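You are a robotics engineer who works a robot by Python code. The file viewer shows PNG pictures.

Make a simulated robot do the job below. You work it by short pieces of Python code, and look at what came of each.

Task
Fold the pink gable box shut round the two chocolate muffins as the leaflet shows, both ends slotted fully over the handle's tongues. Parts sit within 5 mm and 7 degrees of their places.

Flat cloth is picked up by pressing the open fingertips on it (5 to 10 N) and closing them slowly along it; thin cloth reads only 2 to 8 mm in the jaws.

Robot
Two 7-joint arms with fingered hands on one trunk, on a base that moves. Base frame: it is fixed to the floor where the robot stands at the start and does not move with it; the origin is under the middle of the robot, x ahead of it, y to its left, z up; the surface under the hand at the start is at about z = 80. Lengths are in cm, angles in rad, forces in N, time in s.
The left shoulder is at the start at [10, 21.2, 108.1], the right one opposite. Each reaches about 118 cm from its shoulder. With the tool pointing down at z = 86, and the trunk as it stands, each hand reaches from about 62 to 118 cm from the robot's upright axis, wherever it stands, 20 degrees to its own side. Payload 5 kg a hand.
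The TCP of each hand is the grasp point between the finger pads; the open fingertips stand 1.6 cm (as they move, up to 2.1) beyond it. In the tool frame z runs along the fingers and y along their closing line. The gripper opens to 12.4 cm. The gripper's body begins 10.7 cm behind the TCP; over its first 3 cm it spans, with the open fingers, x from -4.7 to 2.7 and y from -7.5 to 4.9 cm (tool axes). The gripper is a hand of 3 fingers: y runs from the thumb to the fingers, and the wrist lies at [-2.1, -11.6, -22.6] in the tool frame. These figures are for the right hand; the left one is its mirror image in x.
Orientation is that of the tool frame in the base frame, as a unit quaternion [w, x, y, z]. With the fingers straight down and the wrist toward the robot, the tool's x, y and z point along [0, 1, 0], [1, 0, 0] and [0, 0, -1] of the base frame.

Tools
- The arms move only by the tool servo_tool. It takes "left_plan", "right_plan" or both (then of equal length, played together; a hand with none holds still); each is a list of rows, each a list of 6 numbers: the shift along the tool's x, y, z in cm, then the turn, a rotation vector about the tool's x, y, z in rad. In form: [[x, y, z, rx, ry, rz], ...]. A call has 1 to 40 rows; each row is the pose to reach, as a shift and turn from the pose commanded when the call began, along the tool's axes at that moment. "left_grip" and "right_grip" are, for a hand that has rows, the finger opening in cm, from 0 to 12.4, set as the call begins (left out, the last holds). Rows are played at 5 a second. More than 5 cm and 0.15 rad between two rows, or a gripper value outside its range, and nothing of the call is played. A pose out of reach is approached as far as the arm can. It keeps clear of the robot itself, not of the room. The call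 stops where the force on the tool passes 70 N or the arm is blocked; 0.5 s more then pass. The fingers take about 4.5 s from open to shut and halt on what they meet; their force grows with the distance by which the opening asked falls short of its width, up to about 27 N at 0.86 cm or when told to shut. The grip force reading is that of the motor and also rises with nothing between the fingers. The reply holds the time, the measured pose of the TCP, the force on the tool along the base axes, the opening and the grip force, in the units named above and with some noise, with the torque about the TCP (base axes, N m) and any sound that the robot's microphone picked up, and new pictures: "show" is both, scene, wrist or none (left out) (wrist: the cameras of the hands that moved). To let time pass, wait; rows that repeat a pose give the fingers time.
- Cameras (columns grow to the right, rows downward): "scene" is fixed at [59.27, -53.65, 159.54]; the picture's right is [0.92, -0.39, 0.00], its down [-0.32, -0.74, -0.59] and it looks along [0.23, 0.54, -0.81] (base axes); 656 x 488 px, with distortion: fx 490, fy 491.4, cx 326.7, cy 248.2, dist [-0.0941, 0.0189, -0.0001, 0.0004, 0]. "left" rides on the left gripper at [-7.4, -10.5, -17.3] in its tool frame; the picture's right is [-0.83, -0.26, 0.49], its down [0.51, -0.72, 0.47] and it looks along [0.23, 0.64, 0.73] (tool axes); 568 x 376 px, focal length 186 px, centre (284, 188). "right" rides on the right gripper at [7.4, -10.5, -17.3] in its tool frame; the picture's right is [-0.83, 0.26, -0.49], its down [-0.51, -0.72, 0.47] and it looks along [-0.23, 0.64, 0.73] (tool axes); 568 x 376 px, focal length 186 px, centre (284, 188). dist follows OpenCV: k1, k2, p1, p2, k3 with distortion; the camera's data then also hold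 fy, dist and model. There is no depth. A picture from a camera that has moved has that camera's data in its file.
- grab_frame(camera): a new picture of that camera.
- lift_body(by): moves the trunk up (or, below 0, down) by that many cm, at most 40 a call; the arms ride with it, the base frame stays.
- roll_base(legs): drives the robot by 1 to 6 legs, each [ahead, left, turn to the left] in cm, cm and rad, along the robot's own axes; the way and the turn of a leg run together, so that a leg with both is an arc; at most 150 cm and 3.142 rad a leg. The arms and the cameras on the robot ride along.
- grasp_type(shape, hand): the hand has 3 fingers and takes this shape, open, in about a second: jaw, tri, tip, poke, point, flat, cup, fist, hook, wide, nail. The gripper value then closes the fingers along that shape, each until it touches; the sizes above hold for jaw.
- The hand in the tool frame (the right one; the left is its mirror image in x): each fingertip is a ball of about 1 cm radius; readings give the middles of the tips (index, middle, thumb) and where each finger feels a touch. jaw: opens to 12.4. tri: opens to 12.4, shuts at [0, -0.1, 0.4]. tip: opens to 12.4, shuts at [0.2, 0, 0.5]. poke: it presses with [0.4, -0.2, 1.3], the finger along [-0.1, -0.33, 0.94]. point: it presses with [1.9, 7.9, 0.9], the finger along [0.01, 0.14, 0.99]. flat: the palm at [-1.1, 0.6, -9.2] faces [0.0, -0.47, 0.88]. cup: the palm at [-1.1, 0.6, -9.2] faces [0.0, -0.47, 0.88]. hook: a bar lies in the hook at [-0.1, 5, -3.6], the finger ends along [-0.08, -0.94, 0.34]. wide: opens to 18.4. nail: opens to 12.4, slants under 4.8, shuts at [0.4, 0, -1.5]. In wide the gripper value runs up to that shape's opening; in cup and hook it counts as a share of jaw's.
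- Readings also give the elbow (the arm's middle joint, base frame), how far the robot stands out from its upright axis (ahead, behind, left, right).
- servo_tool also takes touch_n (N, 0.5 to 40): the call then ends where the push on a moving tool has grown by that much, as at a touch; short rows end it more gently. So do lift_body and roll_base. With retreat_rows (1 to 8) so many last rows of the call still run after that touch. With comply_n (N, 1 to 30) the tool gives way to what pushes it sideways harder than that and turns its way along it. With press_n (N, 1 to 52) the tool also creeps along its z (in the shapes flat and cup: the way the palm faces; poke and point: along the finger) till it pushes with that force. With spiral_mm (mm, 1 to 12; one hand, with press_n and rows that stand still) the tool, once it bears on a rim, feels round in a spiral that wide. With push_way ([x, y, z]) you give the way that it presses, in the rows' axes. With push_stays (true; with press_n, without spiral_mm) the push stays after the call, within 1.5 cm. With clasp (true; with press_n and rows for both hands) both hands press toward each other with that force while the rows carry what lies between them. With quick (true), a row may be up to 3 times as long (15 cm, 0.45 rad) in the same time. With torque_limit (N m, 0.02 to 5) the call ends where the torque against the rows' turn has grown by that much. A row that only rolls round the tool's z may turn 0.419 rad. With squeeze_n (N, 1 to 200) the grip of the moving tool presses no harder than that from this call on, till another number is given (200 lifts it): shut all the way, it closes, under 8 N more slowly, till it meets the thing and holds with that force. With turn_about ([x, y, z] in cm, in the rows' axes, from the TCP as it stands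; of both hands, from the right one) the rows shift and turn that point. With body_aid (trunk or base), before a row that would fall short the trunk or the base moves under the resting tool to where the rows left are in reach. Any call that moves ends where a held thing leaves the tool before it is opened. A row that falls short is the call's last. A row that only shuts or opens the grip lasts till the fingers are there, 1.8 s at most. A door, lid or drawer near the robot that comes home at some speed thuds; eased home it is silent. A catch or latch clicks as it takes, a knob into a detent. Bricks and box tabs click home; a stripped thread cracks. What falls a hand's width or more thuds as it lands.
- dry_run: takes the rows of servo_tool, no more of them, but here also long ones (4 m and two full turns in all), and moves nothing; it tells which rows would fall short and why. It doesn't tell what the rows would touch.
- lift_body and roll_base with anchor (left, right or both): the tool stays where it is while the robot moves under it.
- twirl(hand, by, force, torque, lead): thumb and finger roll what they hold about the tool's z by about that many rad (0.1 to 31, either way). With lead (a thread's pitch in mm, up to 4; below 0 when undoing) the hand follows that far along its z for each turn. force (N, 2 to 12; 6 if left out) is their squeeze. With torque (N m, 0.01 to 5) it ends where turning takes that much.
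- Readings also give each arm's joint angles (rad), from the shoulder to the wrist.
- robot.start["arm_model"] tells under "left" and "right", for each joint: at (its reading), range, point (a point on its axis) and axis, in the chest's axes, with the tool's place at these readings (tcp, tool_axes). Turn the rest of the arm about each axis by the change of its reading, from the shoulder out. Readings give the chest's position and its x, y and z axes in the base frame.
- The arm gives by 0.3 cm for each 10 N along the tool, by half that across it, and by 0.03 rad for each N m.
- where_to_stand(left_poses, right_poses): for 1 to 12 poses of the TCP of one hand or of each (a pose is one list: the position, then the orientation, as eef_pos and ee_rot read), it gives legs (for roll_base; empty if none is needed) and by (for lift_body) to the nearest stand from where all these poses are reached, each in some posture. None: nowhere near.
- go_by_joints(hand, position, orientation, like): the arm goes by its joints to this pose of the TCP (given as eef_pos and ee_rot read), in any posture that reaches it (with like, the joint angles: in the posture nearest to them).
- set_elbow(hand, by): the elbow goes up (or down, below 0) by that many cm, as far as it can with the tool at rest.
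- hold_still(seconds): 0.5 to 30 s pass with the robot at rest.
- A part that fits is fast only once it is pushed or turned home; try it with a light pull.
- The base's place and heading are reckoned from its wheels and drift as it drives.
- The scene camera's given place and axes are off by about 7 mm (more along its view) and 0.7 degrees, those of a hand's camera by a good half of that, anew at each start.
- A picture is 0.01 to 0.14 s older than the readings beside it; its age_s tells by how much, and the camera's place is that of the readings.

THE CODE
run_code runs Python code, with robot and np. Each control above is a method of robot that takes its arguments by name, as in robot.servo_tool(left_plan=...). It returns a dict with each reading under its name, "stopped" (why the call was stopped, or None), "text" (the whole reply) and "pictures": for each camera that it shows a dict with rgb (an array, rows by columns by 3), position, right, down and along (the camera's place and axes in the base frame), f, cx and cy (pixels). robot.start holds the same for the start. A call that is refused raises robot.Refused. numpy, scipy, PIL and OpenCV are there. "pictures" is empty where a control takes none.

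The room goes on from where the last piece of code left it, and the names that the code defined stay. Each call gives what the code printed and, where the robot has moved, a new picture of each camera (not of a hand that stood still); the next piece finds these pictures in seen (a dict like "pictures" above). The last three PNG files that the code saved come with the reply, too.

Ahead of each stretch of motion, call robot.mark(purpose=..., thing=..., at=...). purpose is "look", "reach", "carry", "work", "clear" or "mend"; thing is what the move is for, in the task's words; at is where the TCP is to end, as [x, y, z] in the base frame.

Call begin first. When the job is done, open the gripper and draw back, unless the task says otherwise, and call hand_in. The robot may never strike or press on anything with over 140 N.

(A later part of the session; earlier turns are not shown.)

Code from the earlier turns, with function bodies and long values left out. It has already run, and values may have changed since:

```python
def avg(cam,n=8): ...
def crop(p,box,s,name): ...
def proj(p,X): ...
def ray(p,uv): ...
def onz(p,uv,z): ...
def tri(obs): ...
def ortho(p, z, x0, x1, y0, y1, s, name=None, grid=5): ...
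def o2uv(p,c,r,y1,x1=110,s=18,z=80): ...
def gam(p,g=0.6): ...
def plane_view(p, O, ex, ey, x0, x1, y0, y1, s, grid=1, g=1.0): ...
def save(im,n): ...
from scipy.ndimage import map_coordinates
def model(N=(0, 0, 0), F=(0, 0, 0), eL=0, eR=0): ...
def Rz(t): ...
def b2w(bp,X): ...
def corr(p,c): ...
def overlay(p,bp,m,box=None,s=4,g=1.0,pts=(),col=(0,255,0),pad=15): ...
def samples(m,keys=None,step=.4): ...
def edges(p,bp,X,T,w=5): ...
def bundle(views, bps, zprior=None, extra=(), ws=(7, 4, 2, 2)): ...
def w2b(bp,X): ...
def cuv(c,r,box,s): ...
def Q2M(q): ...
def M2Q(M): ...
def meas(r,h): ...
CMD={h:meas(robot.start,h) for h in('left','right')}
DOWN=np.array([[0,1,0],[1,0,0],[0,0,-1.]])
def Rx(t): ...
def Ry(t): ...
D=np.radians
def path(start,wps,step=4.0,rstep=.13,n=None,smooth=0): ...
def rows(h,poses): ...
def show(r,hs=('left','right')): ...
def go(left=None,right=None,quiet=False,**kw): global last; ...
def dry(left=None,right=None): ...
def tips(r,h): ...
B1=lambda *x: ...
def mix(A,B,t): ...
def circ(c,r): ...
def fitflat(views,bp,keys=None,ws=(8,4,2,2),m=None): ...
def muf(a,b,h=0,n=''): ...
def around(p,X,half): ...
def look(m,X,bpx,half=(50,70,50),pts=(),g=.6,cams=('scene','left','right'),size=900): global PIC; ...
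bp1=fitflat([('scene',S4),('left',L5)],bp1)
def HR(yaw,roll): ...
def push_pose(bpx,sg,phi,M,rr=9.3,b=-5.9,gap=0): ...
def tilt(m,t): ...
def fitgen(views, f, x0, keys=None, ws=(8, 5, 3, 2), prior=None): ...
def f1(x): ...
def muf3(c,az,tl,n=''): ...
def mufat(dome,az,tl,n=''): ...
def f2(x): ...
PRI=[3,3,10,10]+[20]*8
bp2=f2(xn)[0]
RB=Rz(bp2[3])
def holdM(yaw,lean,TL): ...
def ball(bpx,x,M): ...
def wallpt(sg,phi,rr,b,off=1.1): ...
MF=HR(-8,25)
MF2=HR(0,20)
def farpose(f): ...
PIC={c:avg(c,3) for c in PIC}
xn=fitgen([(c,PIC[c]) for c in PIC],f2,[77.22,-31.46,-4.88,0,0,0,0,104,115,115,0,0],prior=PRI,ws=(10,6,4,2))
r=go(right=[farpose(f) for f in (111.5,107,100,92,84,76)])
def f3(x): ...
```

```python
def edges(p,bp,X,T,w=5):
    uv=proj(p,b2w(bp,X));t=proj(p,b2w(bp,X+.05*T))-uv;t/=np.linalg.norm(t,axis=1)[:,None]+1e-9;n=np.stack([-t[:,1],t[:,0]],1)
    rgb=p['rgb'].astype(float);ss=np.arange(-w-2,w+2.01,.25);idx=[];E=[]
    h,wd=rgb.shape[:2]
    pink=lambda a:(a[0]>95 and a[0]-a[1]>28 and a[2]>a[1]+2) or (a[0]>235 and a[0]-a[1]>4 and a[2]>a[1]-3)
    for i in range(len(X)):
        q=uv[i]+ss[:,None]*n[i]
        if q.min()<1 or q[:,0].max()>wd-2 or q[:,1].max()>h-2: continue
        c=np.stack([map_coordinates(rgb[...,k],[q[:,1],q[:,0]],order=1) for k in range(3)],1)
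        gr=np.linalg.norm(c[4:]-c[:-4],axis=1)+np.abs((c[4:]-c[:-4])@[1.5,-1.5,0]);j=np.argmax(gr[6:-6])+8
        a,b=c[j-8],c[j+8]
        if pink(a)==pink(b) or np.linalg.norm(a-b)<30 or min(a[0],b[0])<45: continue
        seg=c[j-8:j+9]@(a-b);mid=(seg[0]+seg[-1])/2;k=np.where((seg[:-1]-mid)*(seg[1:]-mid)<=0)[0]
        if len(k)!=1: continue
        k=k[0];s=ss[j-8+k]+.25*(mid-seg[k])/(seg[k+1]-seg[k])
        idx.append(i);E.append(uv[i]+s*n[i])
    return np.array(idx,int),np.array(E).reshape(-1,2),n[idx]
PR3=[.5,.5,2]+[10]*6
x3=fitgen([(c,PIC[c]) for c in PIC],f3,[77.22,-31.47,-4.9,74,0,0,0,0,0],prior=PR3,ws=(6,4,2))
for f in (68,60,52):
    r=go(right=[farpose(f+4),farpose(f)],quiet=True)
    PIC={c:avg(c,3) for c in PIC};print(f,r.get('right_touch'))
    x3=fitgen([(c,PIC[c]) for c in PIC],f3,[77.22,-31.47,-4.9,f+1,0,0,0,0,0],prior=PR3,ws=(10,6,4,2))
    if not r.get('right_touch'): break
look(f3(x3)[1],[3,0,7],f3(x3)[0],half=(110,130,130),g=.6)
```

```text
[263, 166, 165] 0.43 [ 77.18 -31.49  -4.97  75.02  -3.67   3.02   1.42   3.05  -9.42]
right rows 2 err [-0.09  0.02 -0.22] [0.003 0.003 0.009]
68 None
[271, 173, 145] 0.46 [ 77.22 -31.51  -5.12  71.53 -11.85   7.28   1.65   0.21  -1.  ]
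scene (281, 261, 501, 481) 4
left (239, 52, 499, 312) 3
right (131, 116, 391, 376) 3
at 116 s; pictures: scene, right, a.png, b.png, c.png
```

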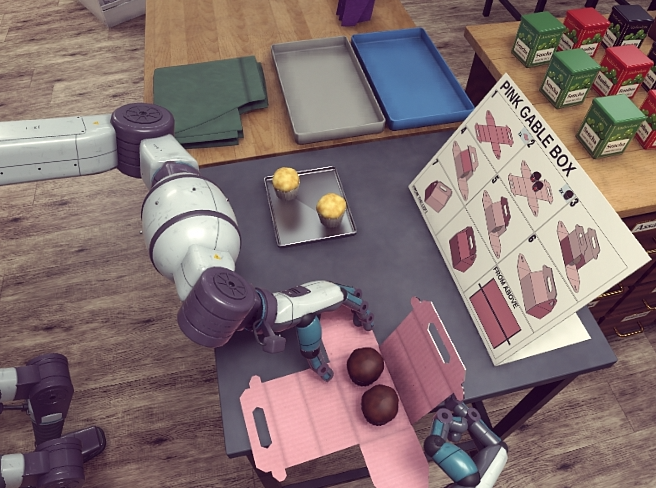

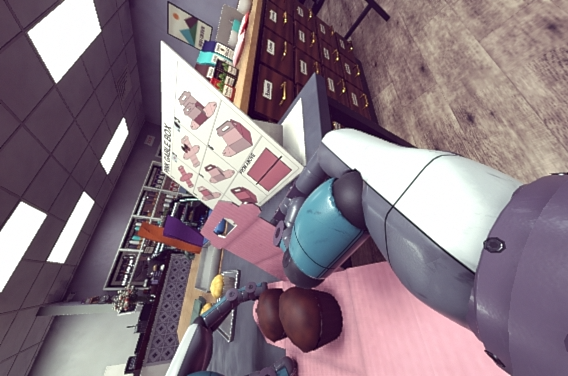

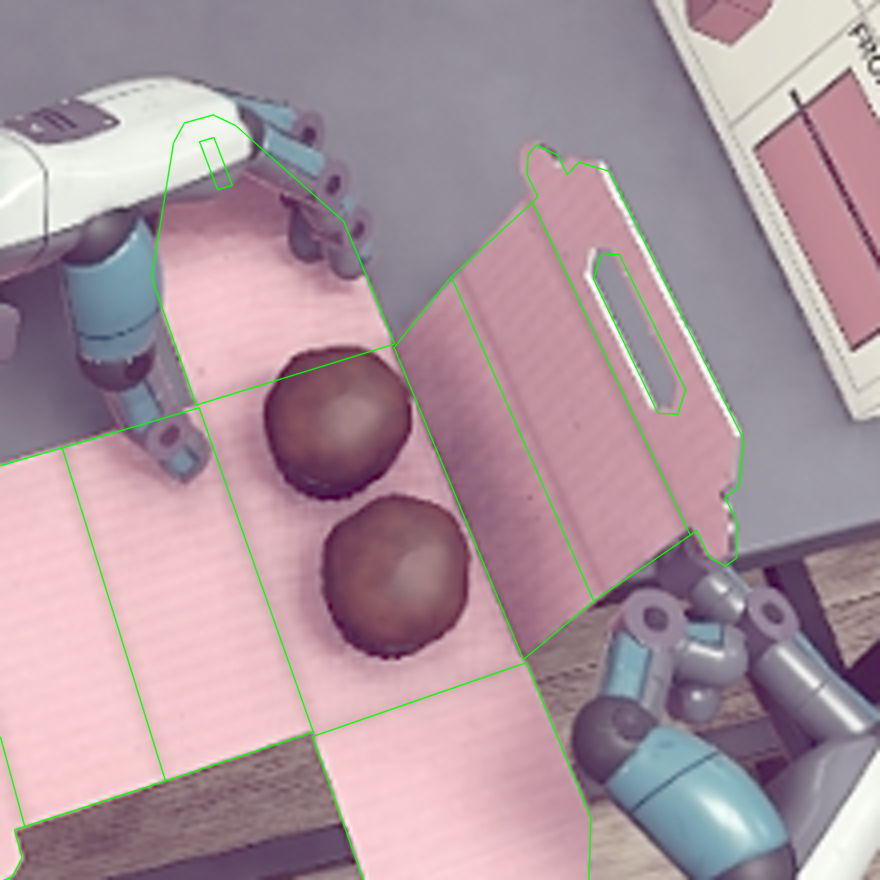

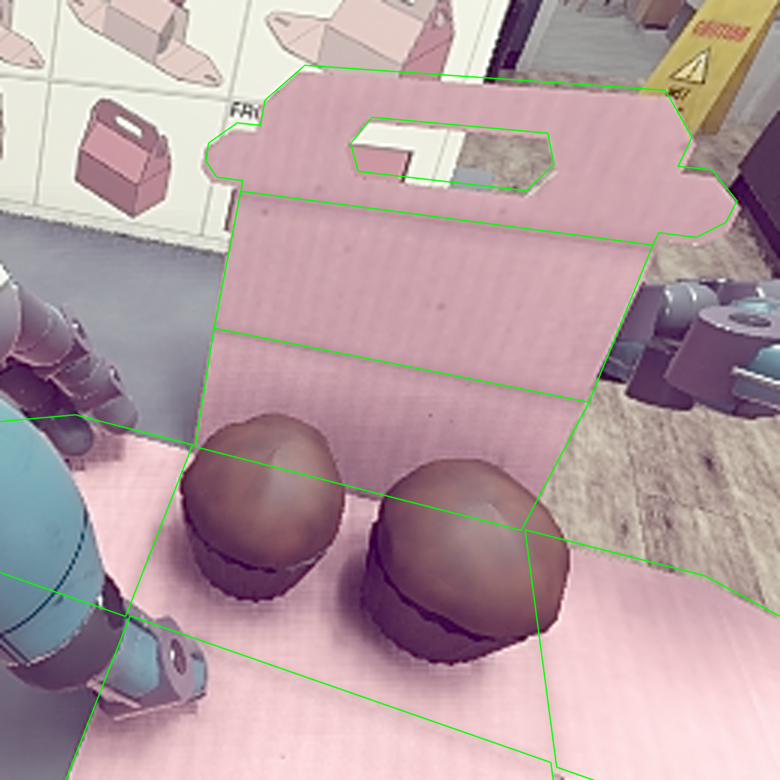

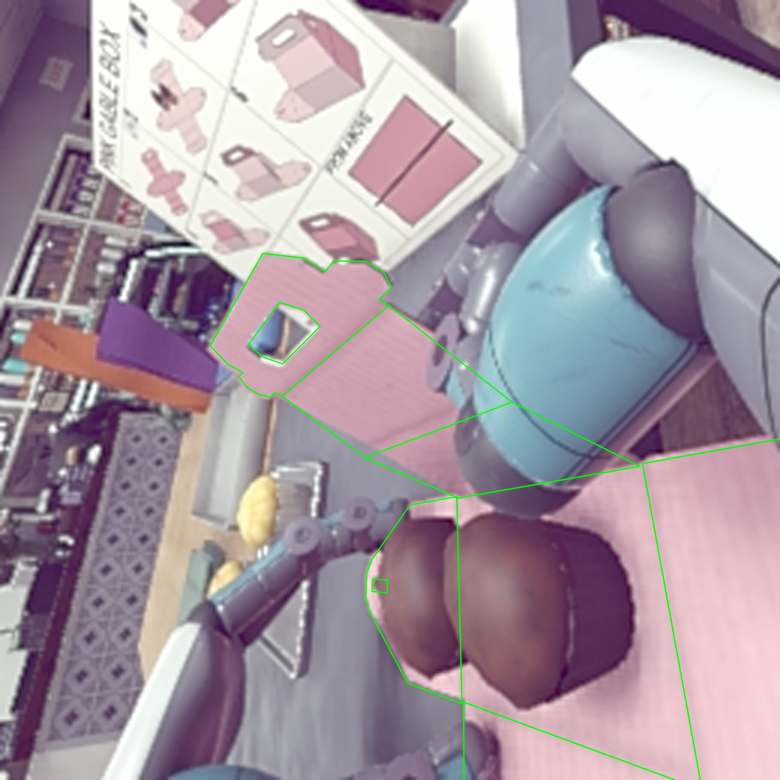

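```python
def HR2(yaw,roll,pitch=0): return RB@Rz(D(yaw))@Rx(D(90-pitch))@DOWN@Rz(D(roll))
def nearpose(f):
    M=HR2(np.interp(f,[0,12,30],[-35,-38,-50]),25,np.interp(f,[0,25,70],[0,3,15]))
    return ball(bp2,wallpt(-1,f,np.interp(f,[0,12,20,30,75],[13.2,12.6,11.7,11.5,9.3]),np.interp(f,[0,13,27],[-5,-5,1.5]),off=np.interp(f,[30,90],[1.2,1.4])),M)
pn=nearpose(-4)
pr=path(CMD['right'],[farpose(58)+(1,),ball(bp2,wallpt(1,56,9.3,-11),MF2)+(2,),ball(bp2,[-8,-12.5,7],mix(MF2,pn[1],.6))+(3.5,),(pn[0]+RB@[-1,-7,1],pn[1],3),(pn[0]+RB@[0,-5,0],pn[1],2),pn+(1.5,)],smooth=1)
dry(right=pr)
dry(right=[nearpose(f) for f in(-4,13,20,27,45,70,90,110)])
TL=np.array([[-.85,3.0,.5],[1.5,3.0,.5],[0,-3.12,.35]])
M,T=holdM(-8,22,TL);ph=np.array([0,11.3,1.65-T[2,2]]);print(T+ph);MH=RB@M;ph=b2w(bp2,ph)
CMD['left']=meas(last,'left');p0,m0=CMD['left']
pl=path(CMD['left'],[(p0+[0,0,1.8],m0,.7),(ph+[0,0,2],MH,1),(ph+[0,0,.8],MH,.5)],rstep=.08,smooth=1);print(len(pl),len(pr))
```

```text
every row is in reach
right fingertips at the last pose, as now bent (base frame): [[59.4, -35.1, 78.1], [54.7, -39.0, 76.8], [55.7, -39.0, 78.6]]
every row is in reach
right fingertips at the last pose, as now bent (base frame): [[74.8, -29.9, 89.3], [69.1, -32.4, 89.6], [70.5, -32.5, 91.2]]
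[[ 2.83684353  9.91631216  2.33019865]
 [ 3.21151587 12.06395058  1.45283335]
 [-3.07116298 11.59922299  1.65      ]]
15 19
at 116 s; pictures: scene
```

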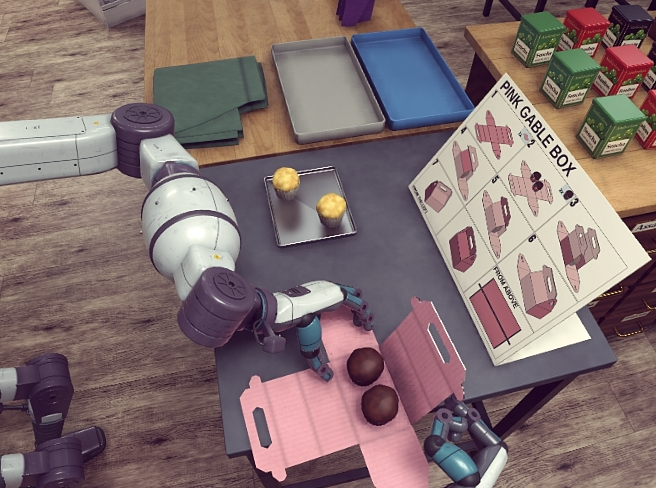

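```python
robot.mark(purpose='reach',thing='pink gable box',at=pn[0].tolist())
r=go(left=pl[:3],right=pr[:3],quiet=True)
r=go(left=pl[3:],right=pr[3:],left_grip=4.0,quiet=True);print(r['stopped'])
r=go(left=path(CMD['left'],[(ph-[0,0,.5],MH,.15)]),touch_n=3,quiet=True)
r=go(left=[CMD['left']]*5,press_n=10,push_way=(CMD['left'][1].T@[0,0,-1]).tolist(),push_stays=True);show(r,['right'])
print(w2b(bp2,tips(r,'left')),w2b(bp2,tips(r,'right')))
PIC={c:avg(c,3) for c in PIC}
PR3=[.5,.5,2,10,1,1,10,1,1]
x3=fitgen([(c,PIC[c]) for c in PIC],f3,[77.22,-31.47,-4.9,62,0,0,1,0,0],prior=PR3,ws=(12,8,6,4,2))
look(f3(x3)[1],[0,0,5],f3(x3)[0],half=(130,140,130),g=.6)
```

```text
left rows 3 err [ 0.13 -0.07 -0.42] [-0.005  0.003  0.007]
right rows 3 err [ 0.09  0.36 -0.23] [0.002 0.004 0.007]
left rows 16 err [-0.01  0.04 -0.06] [ 0.002 -0.     0.004]
right rows 16 err [-0.16  0.06  0.02] [0.002 0.002 0.004]
None
left rows 9 err [-0.03  0.06  0.33] [ 0.001 -0.003  0.003]
left rows 5 err [ 0.   -0.05 -0.05] [-0.001  0.001 -0.003]
t 125.0 stopped: None
  left_eef_pos: [78.14, -20.26, 82.11]
  left_ee_rot: [0.151, 0.772, 0.605, -0.123]
  left_wrist_force: [-0.1, 1.0, 10.2]
  left_mean force: [-0.42, 1.4, 7.48]
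  left_still pressing with: 10
  left_moment: [0.12, -0.02, -0.08]
  left_finger_gap: 4.02
  left_gripper_force: 0.0
  left_shape: jaw
  left_fingertips: [[-0.87, 2.92, 0.49], [1.59, 2.88, 0.53], [0.0, -3.07, 0.38]]
  left_touch: [-, [2.27, 2.62, 1.48], [0.83, -3.42, 1.48]]
  left_joint angles: [1.97, 0.368, -1.433, 1.747, 0.792, -1.059, 1.374]
  left_elbow: [54.77, 35.13, 97.94]
  left joints allow a turn about the tool's z of: [0.698, -2.094]
  chest position: [8.28, -0.02, 109.49]
t 125.0 stopped: None
  right_eef_pos: [58.84, -34.9, 77.85]
  right_ee_rot: [-0.433, 0.69, 0.154, 0.559]
  right_wrist_force: [0.0, -0.4, -0.9]
  right_mean force: [0.1, 0.15, 0.12]
  right_moment: [0.01, 0.03, 0.01]
  right_finger_gap: 0.0
  right_gripper_force: 0.1
  right_shape: poke
  right_fingertips: [[0.51, -0.02, 0.41], [-1.18, -0.5, -5.57], [0.74, -0.53, -4.92]]
  right_joint angles: [0.103, 0.543, 0.393, 2.292, -2.131, 0.555, -1.545]
  right_elbow: [-7.63, -47.04, 71.74]
  left joints allow a turn about the tool's z of: [0.698, -2.094]
  chest position: [8.28, -0.02, 109.49]
[[ 2.73843228  9.91104278  2.12623815]
 [ 3.09708907 12.16416733  1.16303641]
 [-3.07227128 11.59082609  1.39393905]] [[-17.73423846  -4.80057071  -1.80637766]
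 [-22.1205609   -9.0816079   -3.14102276]
 [-21.09473638  -8.99787561  -1.37933973]]
[296, 200, 243] 0.4 [ 77.2  -31.51  -4.85  54.12  -6.44   0.03   2.24  -2.71   0.57]
scene (242, 228, 502, 488) 3
left (225, 30, 505, 310) 3
right (70, 56, 330, 316) 3
at 125 s; pictures: scene, right, left, a.png, b.png, c.png
```

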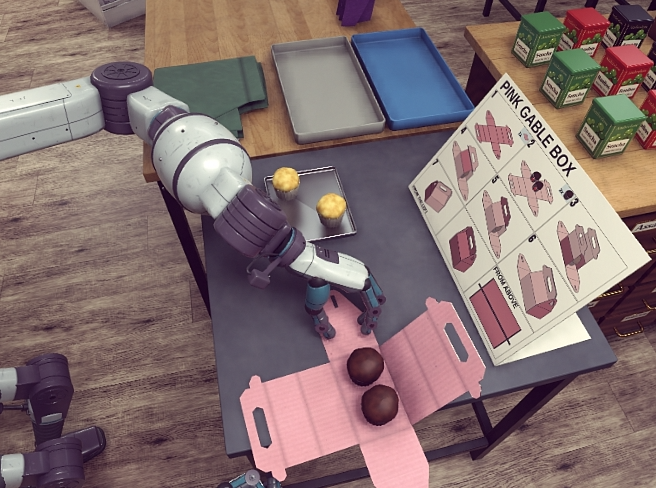

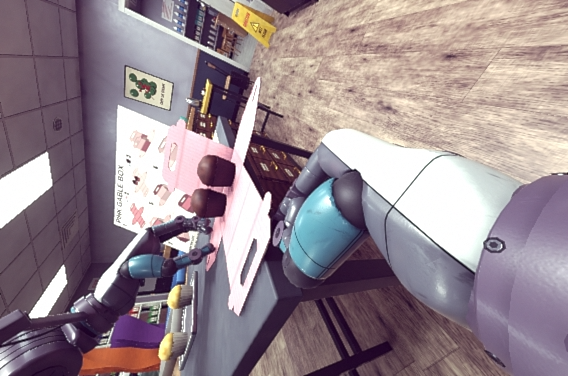

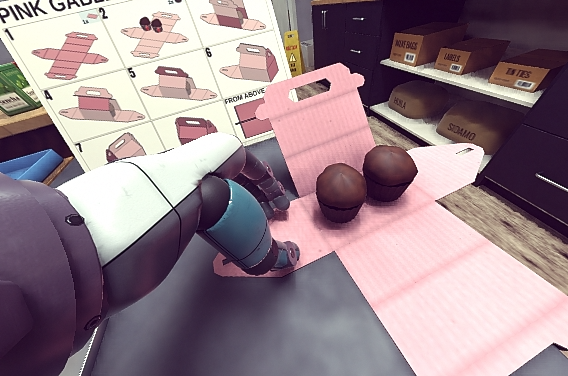

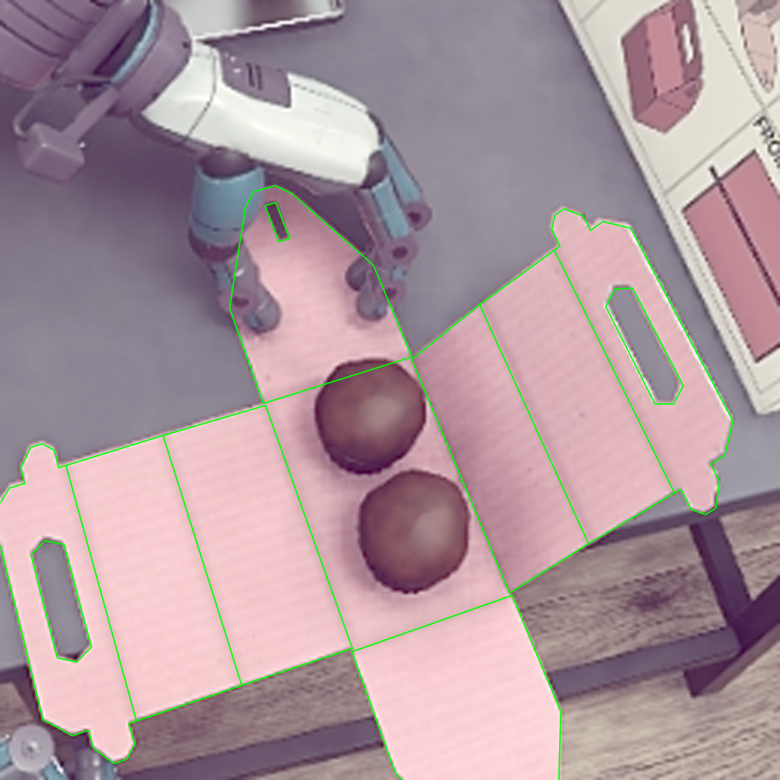

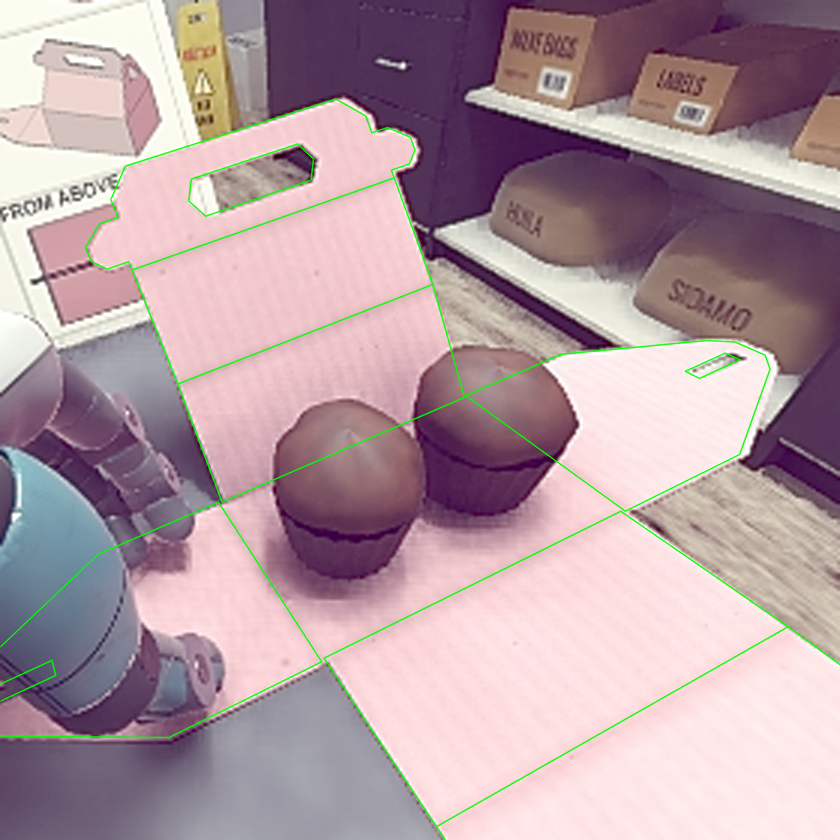

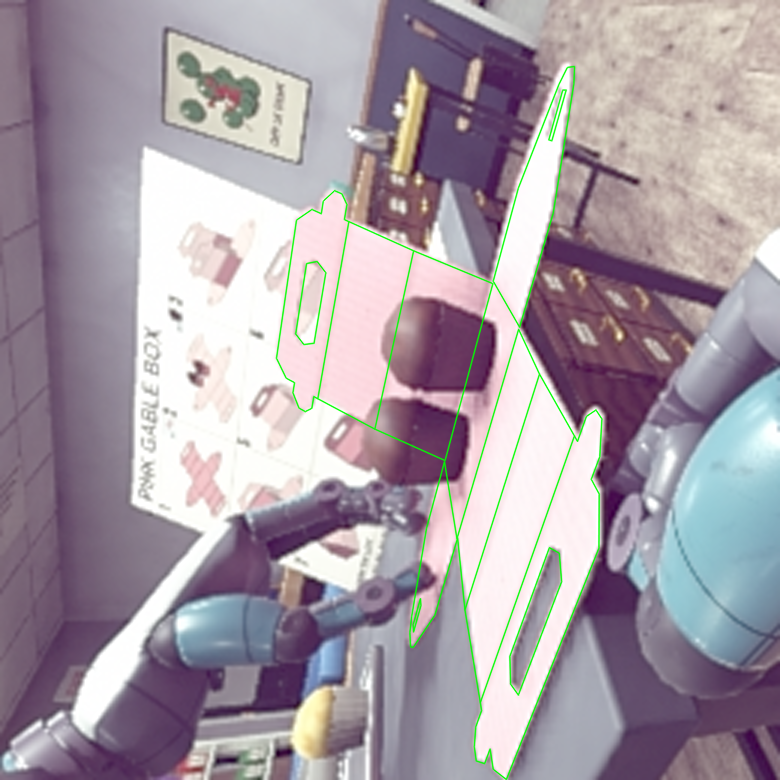

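```python
robot.mark(purpose='work',thing='pink gable box',at=nearpose(110)[0].tolist())
r=go(right=[nearpose(f) for f in[0,4,8,11,14,16,18,20,22,24,26,29,33,37,41]],touch_n=5)
print(r['left_wrist_force'],r.get('left_touch'))
PIC={c:avg(c,3) for c in PIC}
def f4(x): b,m=f3(x); return b,tilt(m,x[9])
x4=fitgen([(c,PIC[c]) for c in PIC],f4,[77.2,-31.5,-4.9,54,-6,0,39,5,0,0],prior=PR3+[10],ws=(12,8,6,4,2))
look(f4(x4)[1],[0,0,5],f4(x4)[0],half=(130,140,130),g=.6)
```

```text
right rows 15 err [-1.63 -0.14 -1.91] [ 0.036 -0.052  0.031]
t 130.6 stopped: None
  right_eef_pos: [61.85, -28.97, 84.11]
  right_ee_rot: [-0.351, 0.725, 0.076, 0.587]
  right_wrist_force: [-0.7, 0.1, -0.4]
  right_moment: [0.05, 0.02, 0.03]
  right_finger_gap: 0.0
  right_gripper_force: 0.0
  right_shape: poke
  right_fingertips: [[0.51, -0.02, 0.41], [-1.18, -0.5, -5.57], [0.83, -0.4, -4.99]]
  right_touch: [[1.32, -0.13, 0.65], -, -]
  right_joint angles: [0.363, 0.253, 0.271, 2.506, -2.766, 0.997, -1.229]
  right_elbow: [1.07, -33.92, 62.85]
  right hand out of reach, approached as far as the arm can: row 12 (row 12: joint 4 at its end (1 is at the shoulder); short by 0.4 cm and 0.017 rad)
  right joints allow a turn about the tool's z of: [0.0, -2.618]
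  chest position: [8.32, -0.04, 109.48]
[0.8, 1.7, 9.4] [None, [2.03, 2.65, 1.46], [0.64, -3.03, 1.53]]
[260, 177, 195] 0.29 [ 77.19 -31.5   -5.12  53.74  -9.43   6.71  25.61   5.23  37.38   0.45]
scene (242, 228, 502, 488) 3
left (226, 30, 506, 310) 3
right (106, 54, 366, 314) 3
at 131 s; pictures: scene, right, a.png, b.png, c.png
```

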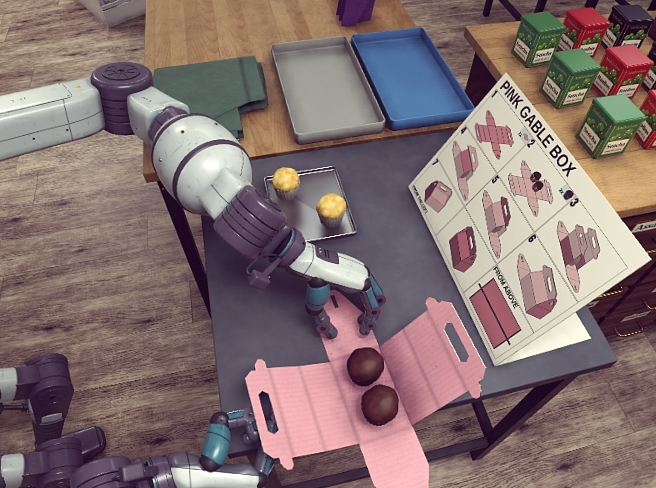

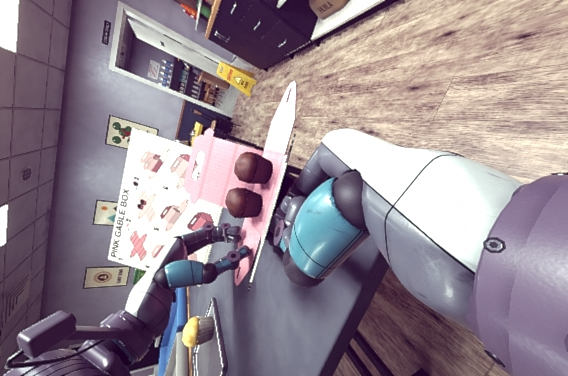

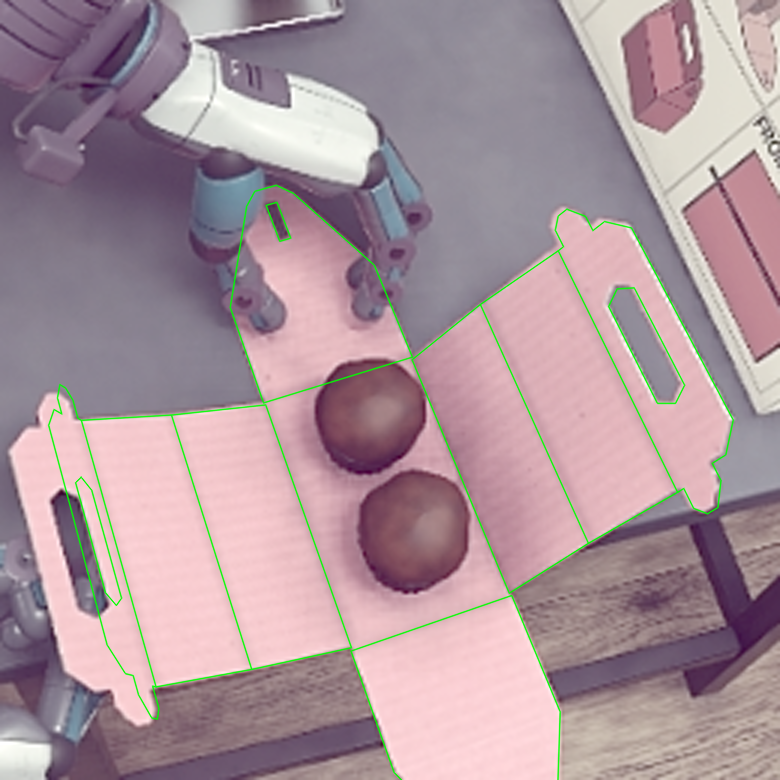

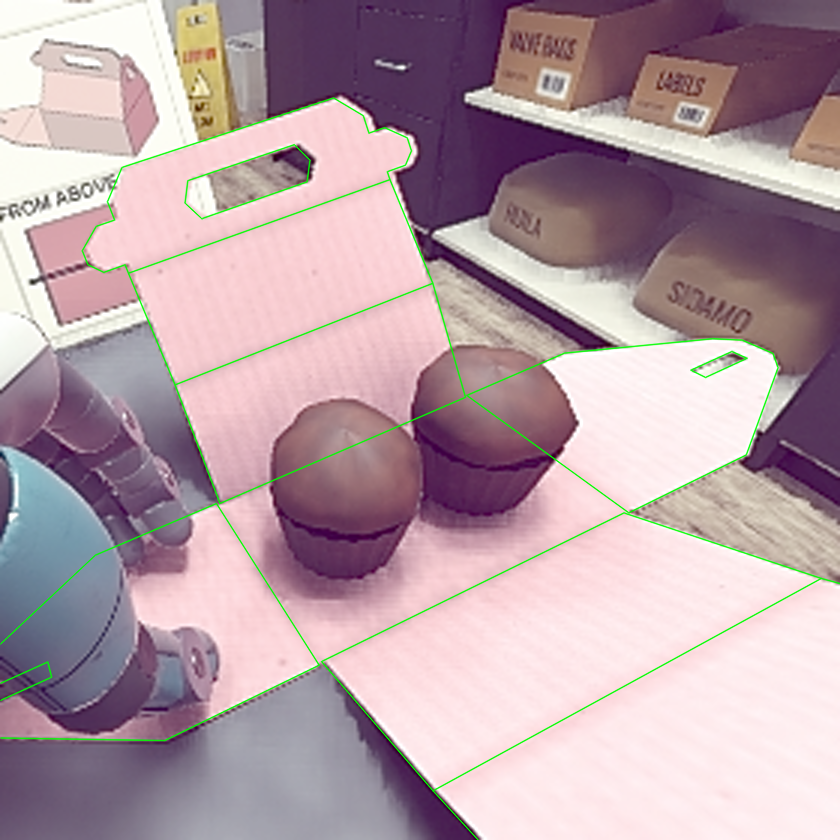

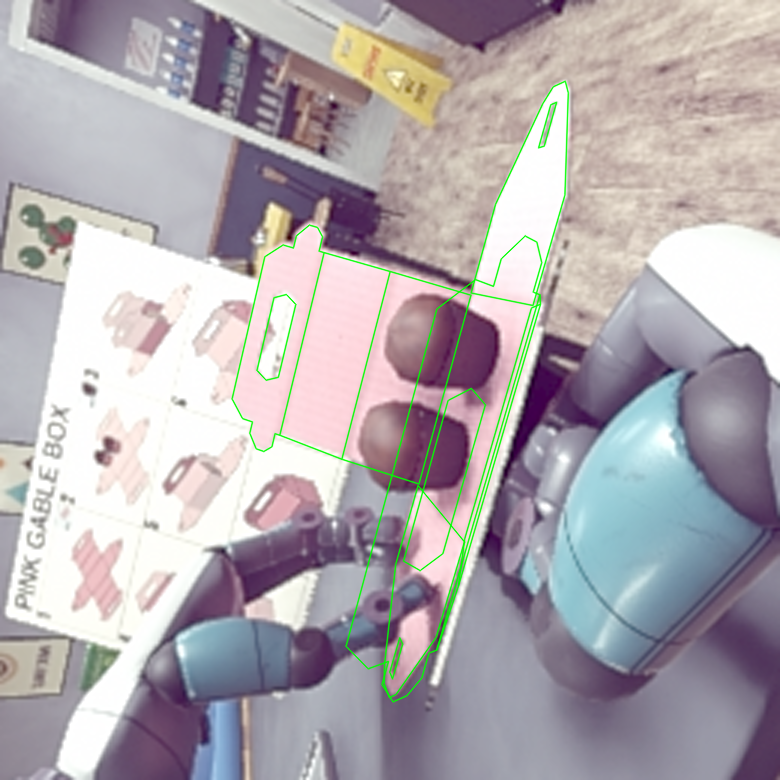

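```python
print(robot.dry_run(right_plan=[[0,0,0,0,0,0]])['text']);print(tips(last,'right'), np.array(last['right_fingertips'])@CMD['right'][1].T+CMD['right'][0])
CMD['right']=meas(last,'right');mcur=CMD['right'][1]
def nearpose(f,yaw=-45,roll=15,pit=0):
    M=mix(mcur,HR2(yaw,roll,pit),np.clip((f-30)/25,0,1))
    return ball(bp2,wallpt(-1,f,np.interp(f,[30,75],[11.4,9.3]),1.3,off=np.interp(f,[30,90],[1.2,1.4])),M)
dry(right=[nearpose(f) for f in np.arange(34,111,5)]);
```

```text
every row is in reach
right fingertips at the last pose, as now bent (base frame): [[62.3, -28.8, 84.6], [56.8, -31.5, 83.6], [57.9, -31.8, 85.4]]
[[ 62.31926603 -28.86379201  84.55396988]
 [ 56.78872476 -31.5771707   83.60655796]
 [ 57.90454683 -31.9113953   85.34717137]] [[ 63.97795483 -28.72673528  86.43139639]
 [ 58.32733345 -31.29613821  85.86966109]
 [ 59.52286688 -31.60458703  87.56142322]]
every row is in reach
right fingertips at the last pose, as now bent (base frame): [[74.6, -29.8, 89.4], [69.4, -32.9, 87.9], [70.3, -33.0, 89.8]]
at 131 s; pictures: scene
```

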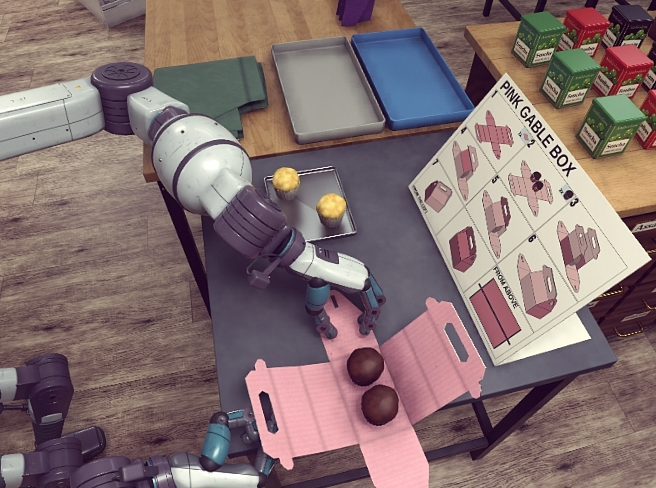

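```python
_go=go
def go(left=None,right=None,**kw):
    r=_go(left,right,**kw)
    for h in CMD:
        if h+' hand out of reach' in r['text']: CMD[h]=meas(r,h);print('!! short',h,[l for l in r['text'].split('\n') if 'out of reach' in l])
    return r
def fb(x): return np.array([x[0],x[1],bp1[2],D(x[2]),bp1[4]]),tilt(model(),x[3])
r=go(right=[nearpose(f) for f in np.arange(34,60,5)],quiet=True)
xb=fitgen([('scene',avg('scene',2)),('left',avg('left',2))],fb,[77.2,-31.5,-4.9,0],keys=['Lend','Rend'],prior=[.5,.5,2,5],ws=(10,5,2))
if abs(xb[3])<4:
    r=go(right=[nearpose(f) for f in np.arange(64,105,5)])
look(model(N=(102,108,108),F=(54,48,48)),[0,0,5],bp2,half=(110,140,130),g=.6)
```

```text
right rows 6 err [ 0.08 -0.01 -0.1 ] [ 0.001  0.003 -0.002]
[68, 81] 0.22 [ 77.19 -31.55  -4.96   0.43]
right rows 9 err [ 0.07  0.02 -0.01] [ 0.002  0.001 -0.003]
t 134.5 stopped: None
  right_eef_pos: [73.49, -29.92, 89.0]
  right_ee_rot: [-0.327, 0.69, 0.152, 0.627]
  right_wrist_force: [-1.0, 0.8, 0.0]
  right_moment: [-0.01, 0.04, -0.06]
  right_finger_gap: 0.0
  right_gripper_force: 0.0
  right_shape: poke
  right_fingertips: [[0.37, 0.08, 0.42], [-1.3, -0.37, -5.75], [0.83, -0.4, -4.99]]
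  right_touch: [-, [-1.64, 4.89, -2.75], -]
  right_joint angles: [0.63, 0.349, 0.182, 2.279, -2.752, 0.873, -1.302]
  right_elbow: [13.04, -37.95, 63.54]
  right joints allow a turn about the tool's z of: [5.411, -2.618]
  chest position: [8.31, -0.02, 109.48]
scene (262, 268, 482, 488) 4
left (225, 31, 505, 311) 3
right (170, 83, 430, 343) 3
at 135 s; pictures: scene, right, a.png, b.png, c.png
```

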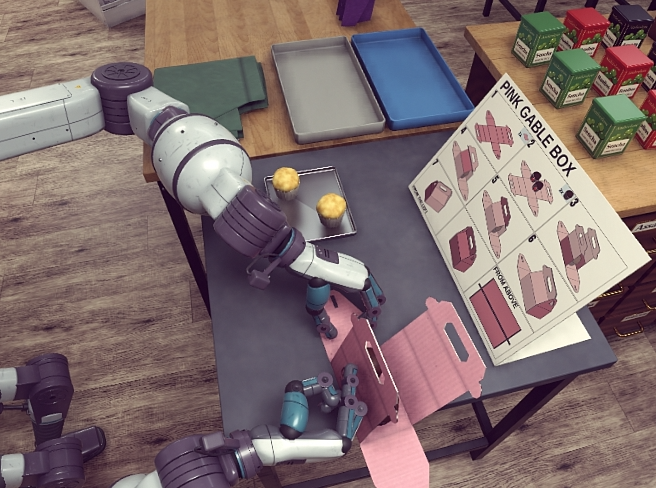

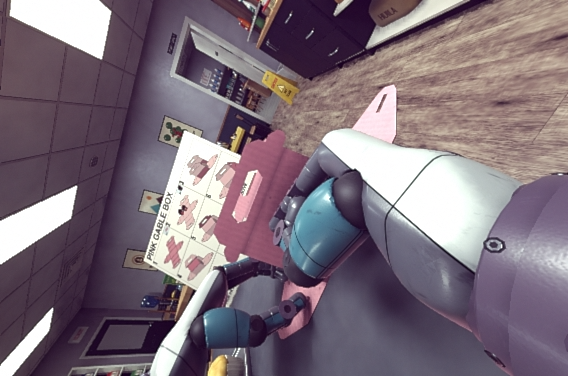

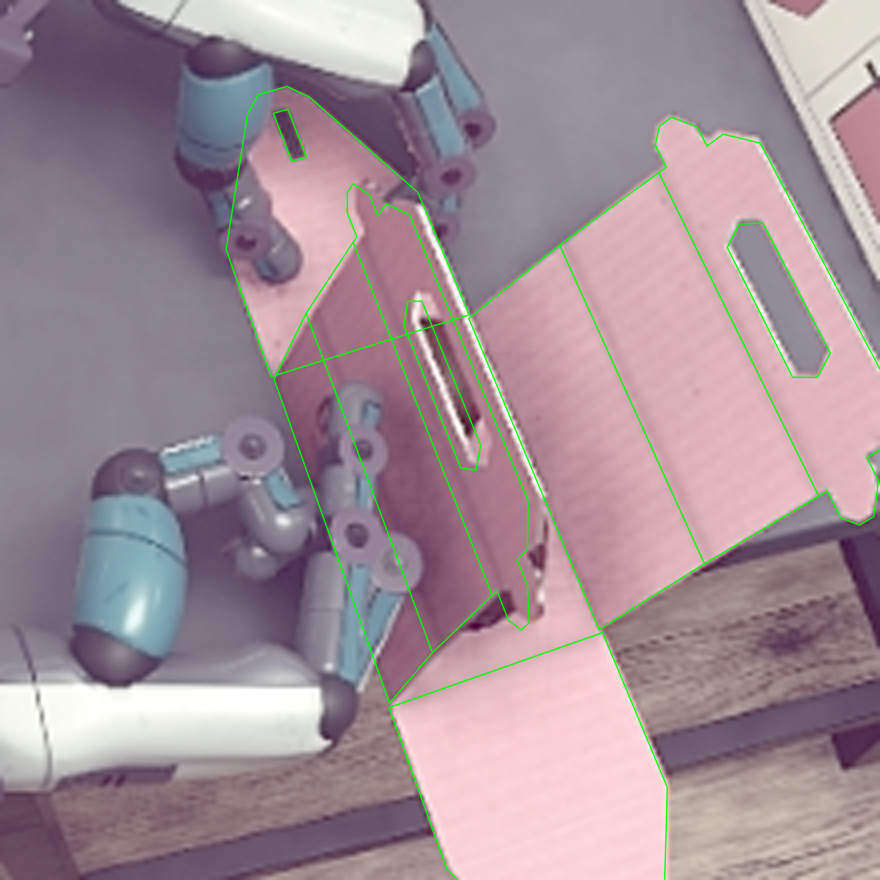

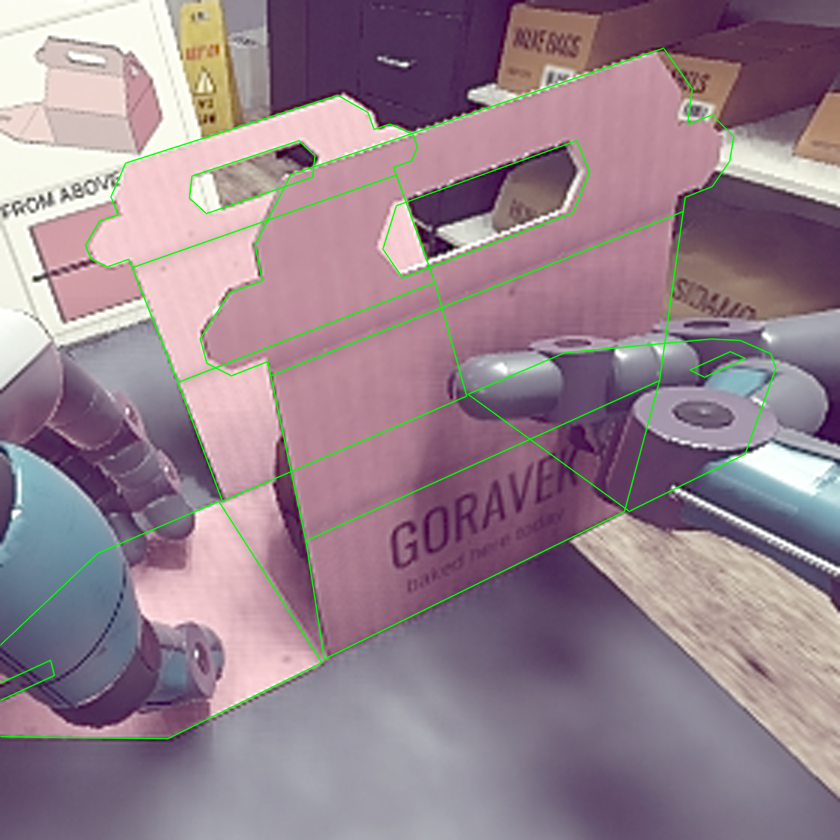

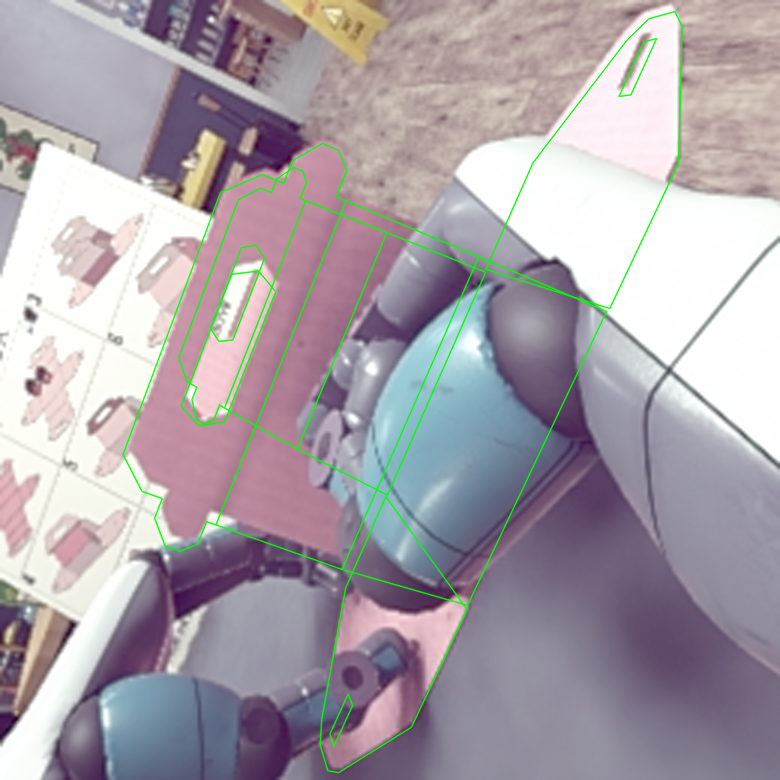

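```python
MS=HR2(0,0,18);ps=b2w(bp2,[0,-11.5,5.2])
def back(f): return ball(bp2,wallpt(-1,f,9.3,np.interp(f,[45,100],[-4,1.3]),off=1.4),HR2(np.interp(f,[45,100],[-32,-45]),15,0))
pr=[nearpose(107)]+[back(f) for f in (103,96,88,80,72,64,56,48,41)]
pr+=path(pr[-1],[(pr[-1][0]+RB@[0,-7,0],HR2(-25,12,3),2),(b2w(bp2,[-7,-13,5.5]),HR2(-10,5,12),2.5),(ps,MS,2)],smooth=1)
d=dry(right=pr+[(b2w(bp2,[0,-6,4]),MS),(b2w(bp2,[0,-6,9]),MS)])
if 'every row' in d['text']:
    r=go(right=pr[:10],quiet=True)
    robot.mark(purpose='reach',thing='pink gable box',at=b2w(bp2,[0,-6,4]).tolist())
    r=go(right=pr[10:],quiet=True)
    r=robot.grasp_type(shape='wide',hand='right');last=r;show(r)
    PIC={c:avg(c,3) for c in PIC}
    x3=fitgen([(c,PIC[c]) for c in PIC],f3,[77.2,-31.5,-4.9,52,-3,0,52,-3,0],prior=PR3,ws=(10,6,4,2))
    look({**f3(x3)[1],**muf(0,-3.3,0),**muf(0,3.3,0,'l')},[0,0,5],f3(x3)[0],half=(130,140,130),g=.6,pts=[(x,1) for x in tips(last,'right')])
```

```text
every row is in reach
right fingertips at the last pose, as now bent (base frame): [[76.9, -36.9, 89.3], [75.8, -43.1, 89.5], [75.9, -41.8, 91.3]]
right rows 10 err [ 0.05 -0.03  0.07] [ 0.003  0.002 -0.008]
right rows 10 err [-0.05  0.07  0.07] [ 0.006 -0.001 -0.001]
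t 140.5 stopped: None
  left_eef_pos: [78.2, -20.18, 82.16]
  left_ee_rot: [0.152, 0.771, 0.607, -0.121]
  left_wrist_force: [1.7, 0.5, 9.2]
  left_still pressing with: 10
  left_moment: [0.08, -0.05, -0.01]
  left_finger_gap: 3.78
  left_gripper_force: 0.1
  left_shape: jaw
  left_fingertips: [[-0.92, 2.89, 0.48], [1.51, 2.92, 0.34], [-0.05, -2.93, 0.4]]
  left_touch: [-, [2.07, 2.58, 1.47], [0.72, -3.14, 1.45]]
  left_joint angles: [1.969, 0.368, -1.429, 1.749, 0.787, -1.063, 1.375]
  left_elbow: [54.92, 34.93, 97.95]
  right_eef_pos: [76.21, -42.75, 85.35]
  right_ee_rot: [-0.398, 0.595, 0.545, 0.435]
  right_wrist_force: [0.7, -0.1, -0.1]
  right_moment: [0.0, 0.02, 0.03]
  right_finger_gap: 17.56
  right_gripper_force: 0.0
  right_shape: wide
  right_fingertips: [[0.77, 10.02, -1.71], [-1.68, 9.73, -1.65], [0.17, -9.93, -1.48]]
  right_joint angles: [0.848, 0.942, 0.037, 1.571, -1.133, 0.962, -2.836]
  right_elbow: [19.18, -60.19, 81.61]
  chest position: [8.32, -0.04, 109.44]
[246, 172, 243] 0.36 [ 77.25 -31.48  -4.77  52.5   -4.44   0.28  50.93  -3.71  10.15]
scene (242, 228, 502, 488) 3
left (225, 30, 505, 310) 3
right (97, 108, 357, 368) 3
at 141 s; pictures: scene, right, a.png, b.png, c.png
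```

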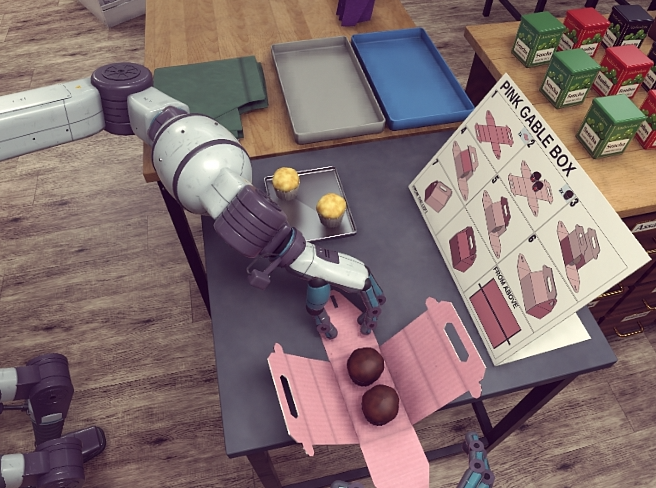

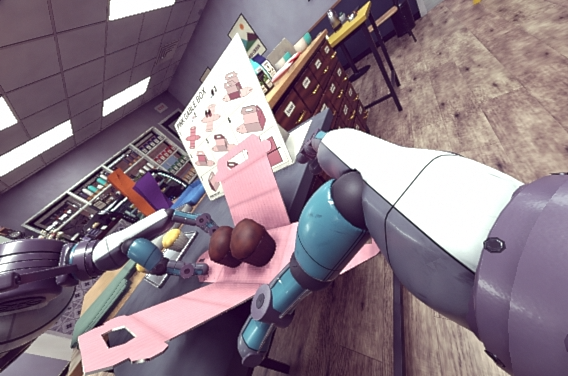

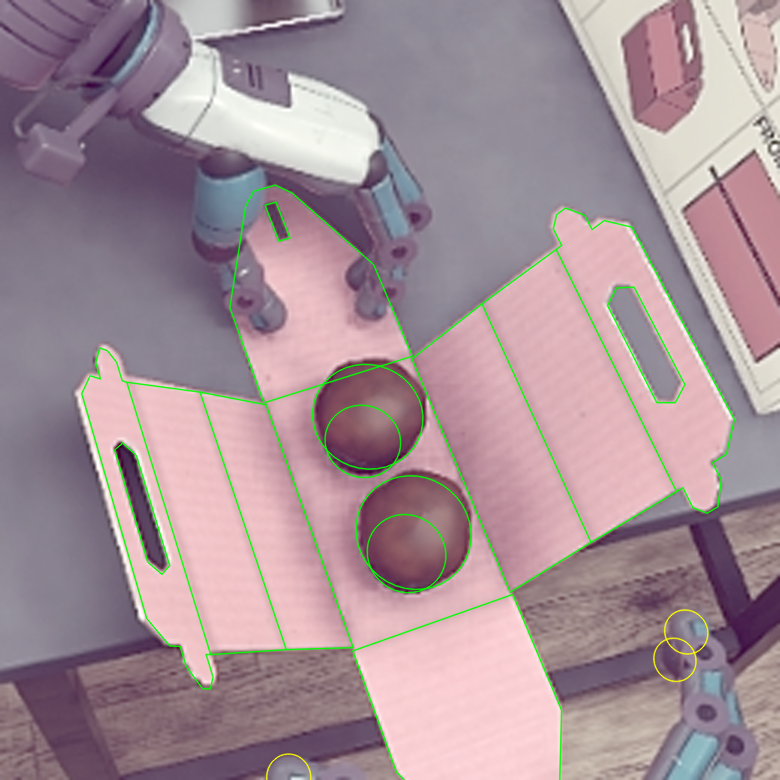

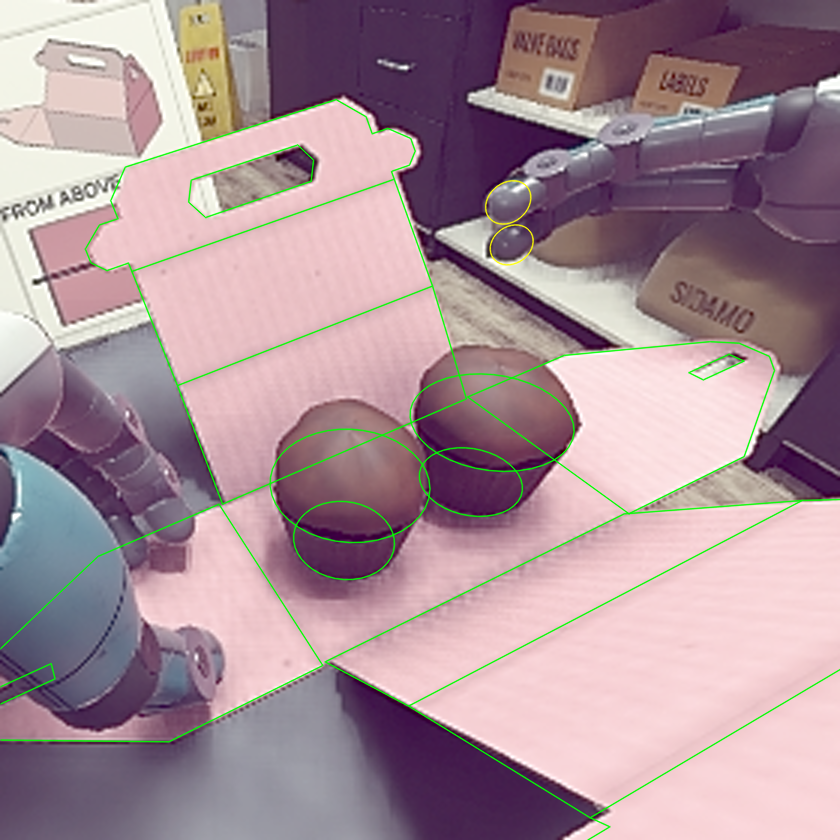

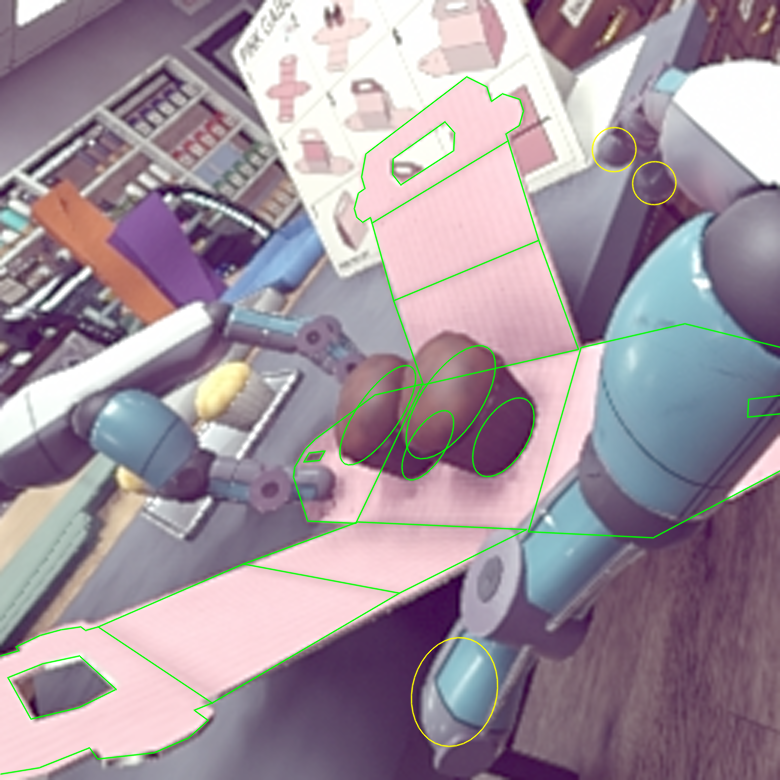

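```python
MS=HR2(0,0,10);ps=b2w(bp2,[0,-4.5,2.85])
r=go(right=path(CMD['right'],[(ps+RB@[0,-4,0],MS,1.2),(ps,MS,.8)]),right_grip=18.4,squeeze_n=12,touch_n=4)
print(w2b(bp2,tips(r,'right')))
look({**f3(x3)[1]},[0,-3,5],f3(x3)[0],half=(130,170,150),g=.6,pts=[(x,1) for x in tips(last,'right')])
```

```text
right rows 9 err [ 0.   -0.13  0.2 ] [0.    0.001 0.007]
t 144.2 stopped: None
  right_eef_pos: [76.84, -36.04, 83.15]
  right_ee_rot: [-0.437, 0.563, 0.52, 0.472]
  right_wrist_force: [-0.3, -3.2, 0.3]
  right_moment: [0.04, 0.04, 0.31]
  right_finger_gap: 18.33
  right_gripper_force: 0.1
  right_shape: wide
  right_fingertips: [[0.86, 10.0, -1.93], [-1.73, 10.22, -1.84], [-0.03, -10.35, -2.03]]
  right_touch: [-, -, [0.29, -7.67, -2.29]]
  right_joint angles: [0.834, 0.826, 0.002, 1.614, -1.126, 0.883, -2.817]
  right_elbow: [20.22, -56.42, 76.88]
  right joints allow a turn about the tool's z of: [2.793, -0.175]
  chest position: [8.3, -0.06, 109.44]
[[ 10.09122177  -6.32244038   4.23197818]
 [ 10.3120398   -6.68379832   1.6488434 ]
 [-10.38852166  -6.71559953   3.39146   ]]
scene (249, 228, 509, 488) 3
left (217, 0, 557, 340) 2
right (108, 72, 408, 372) 3
at 144 s; pictures: scene, right, a.png, b.png, c.png
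```

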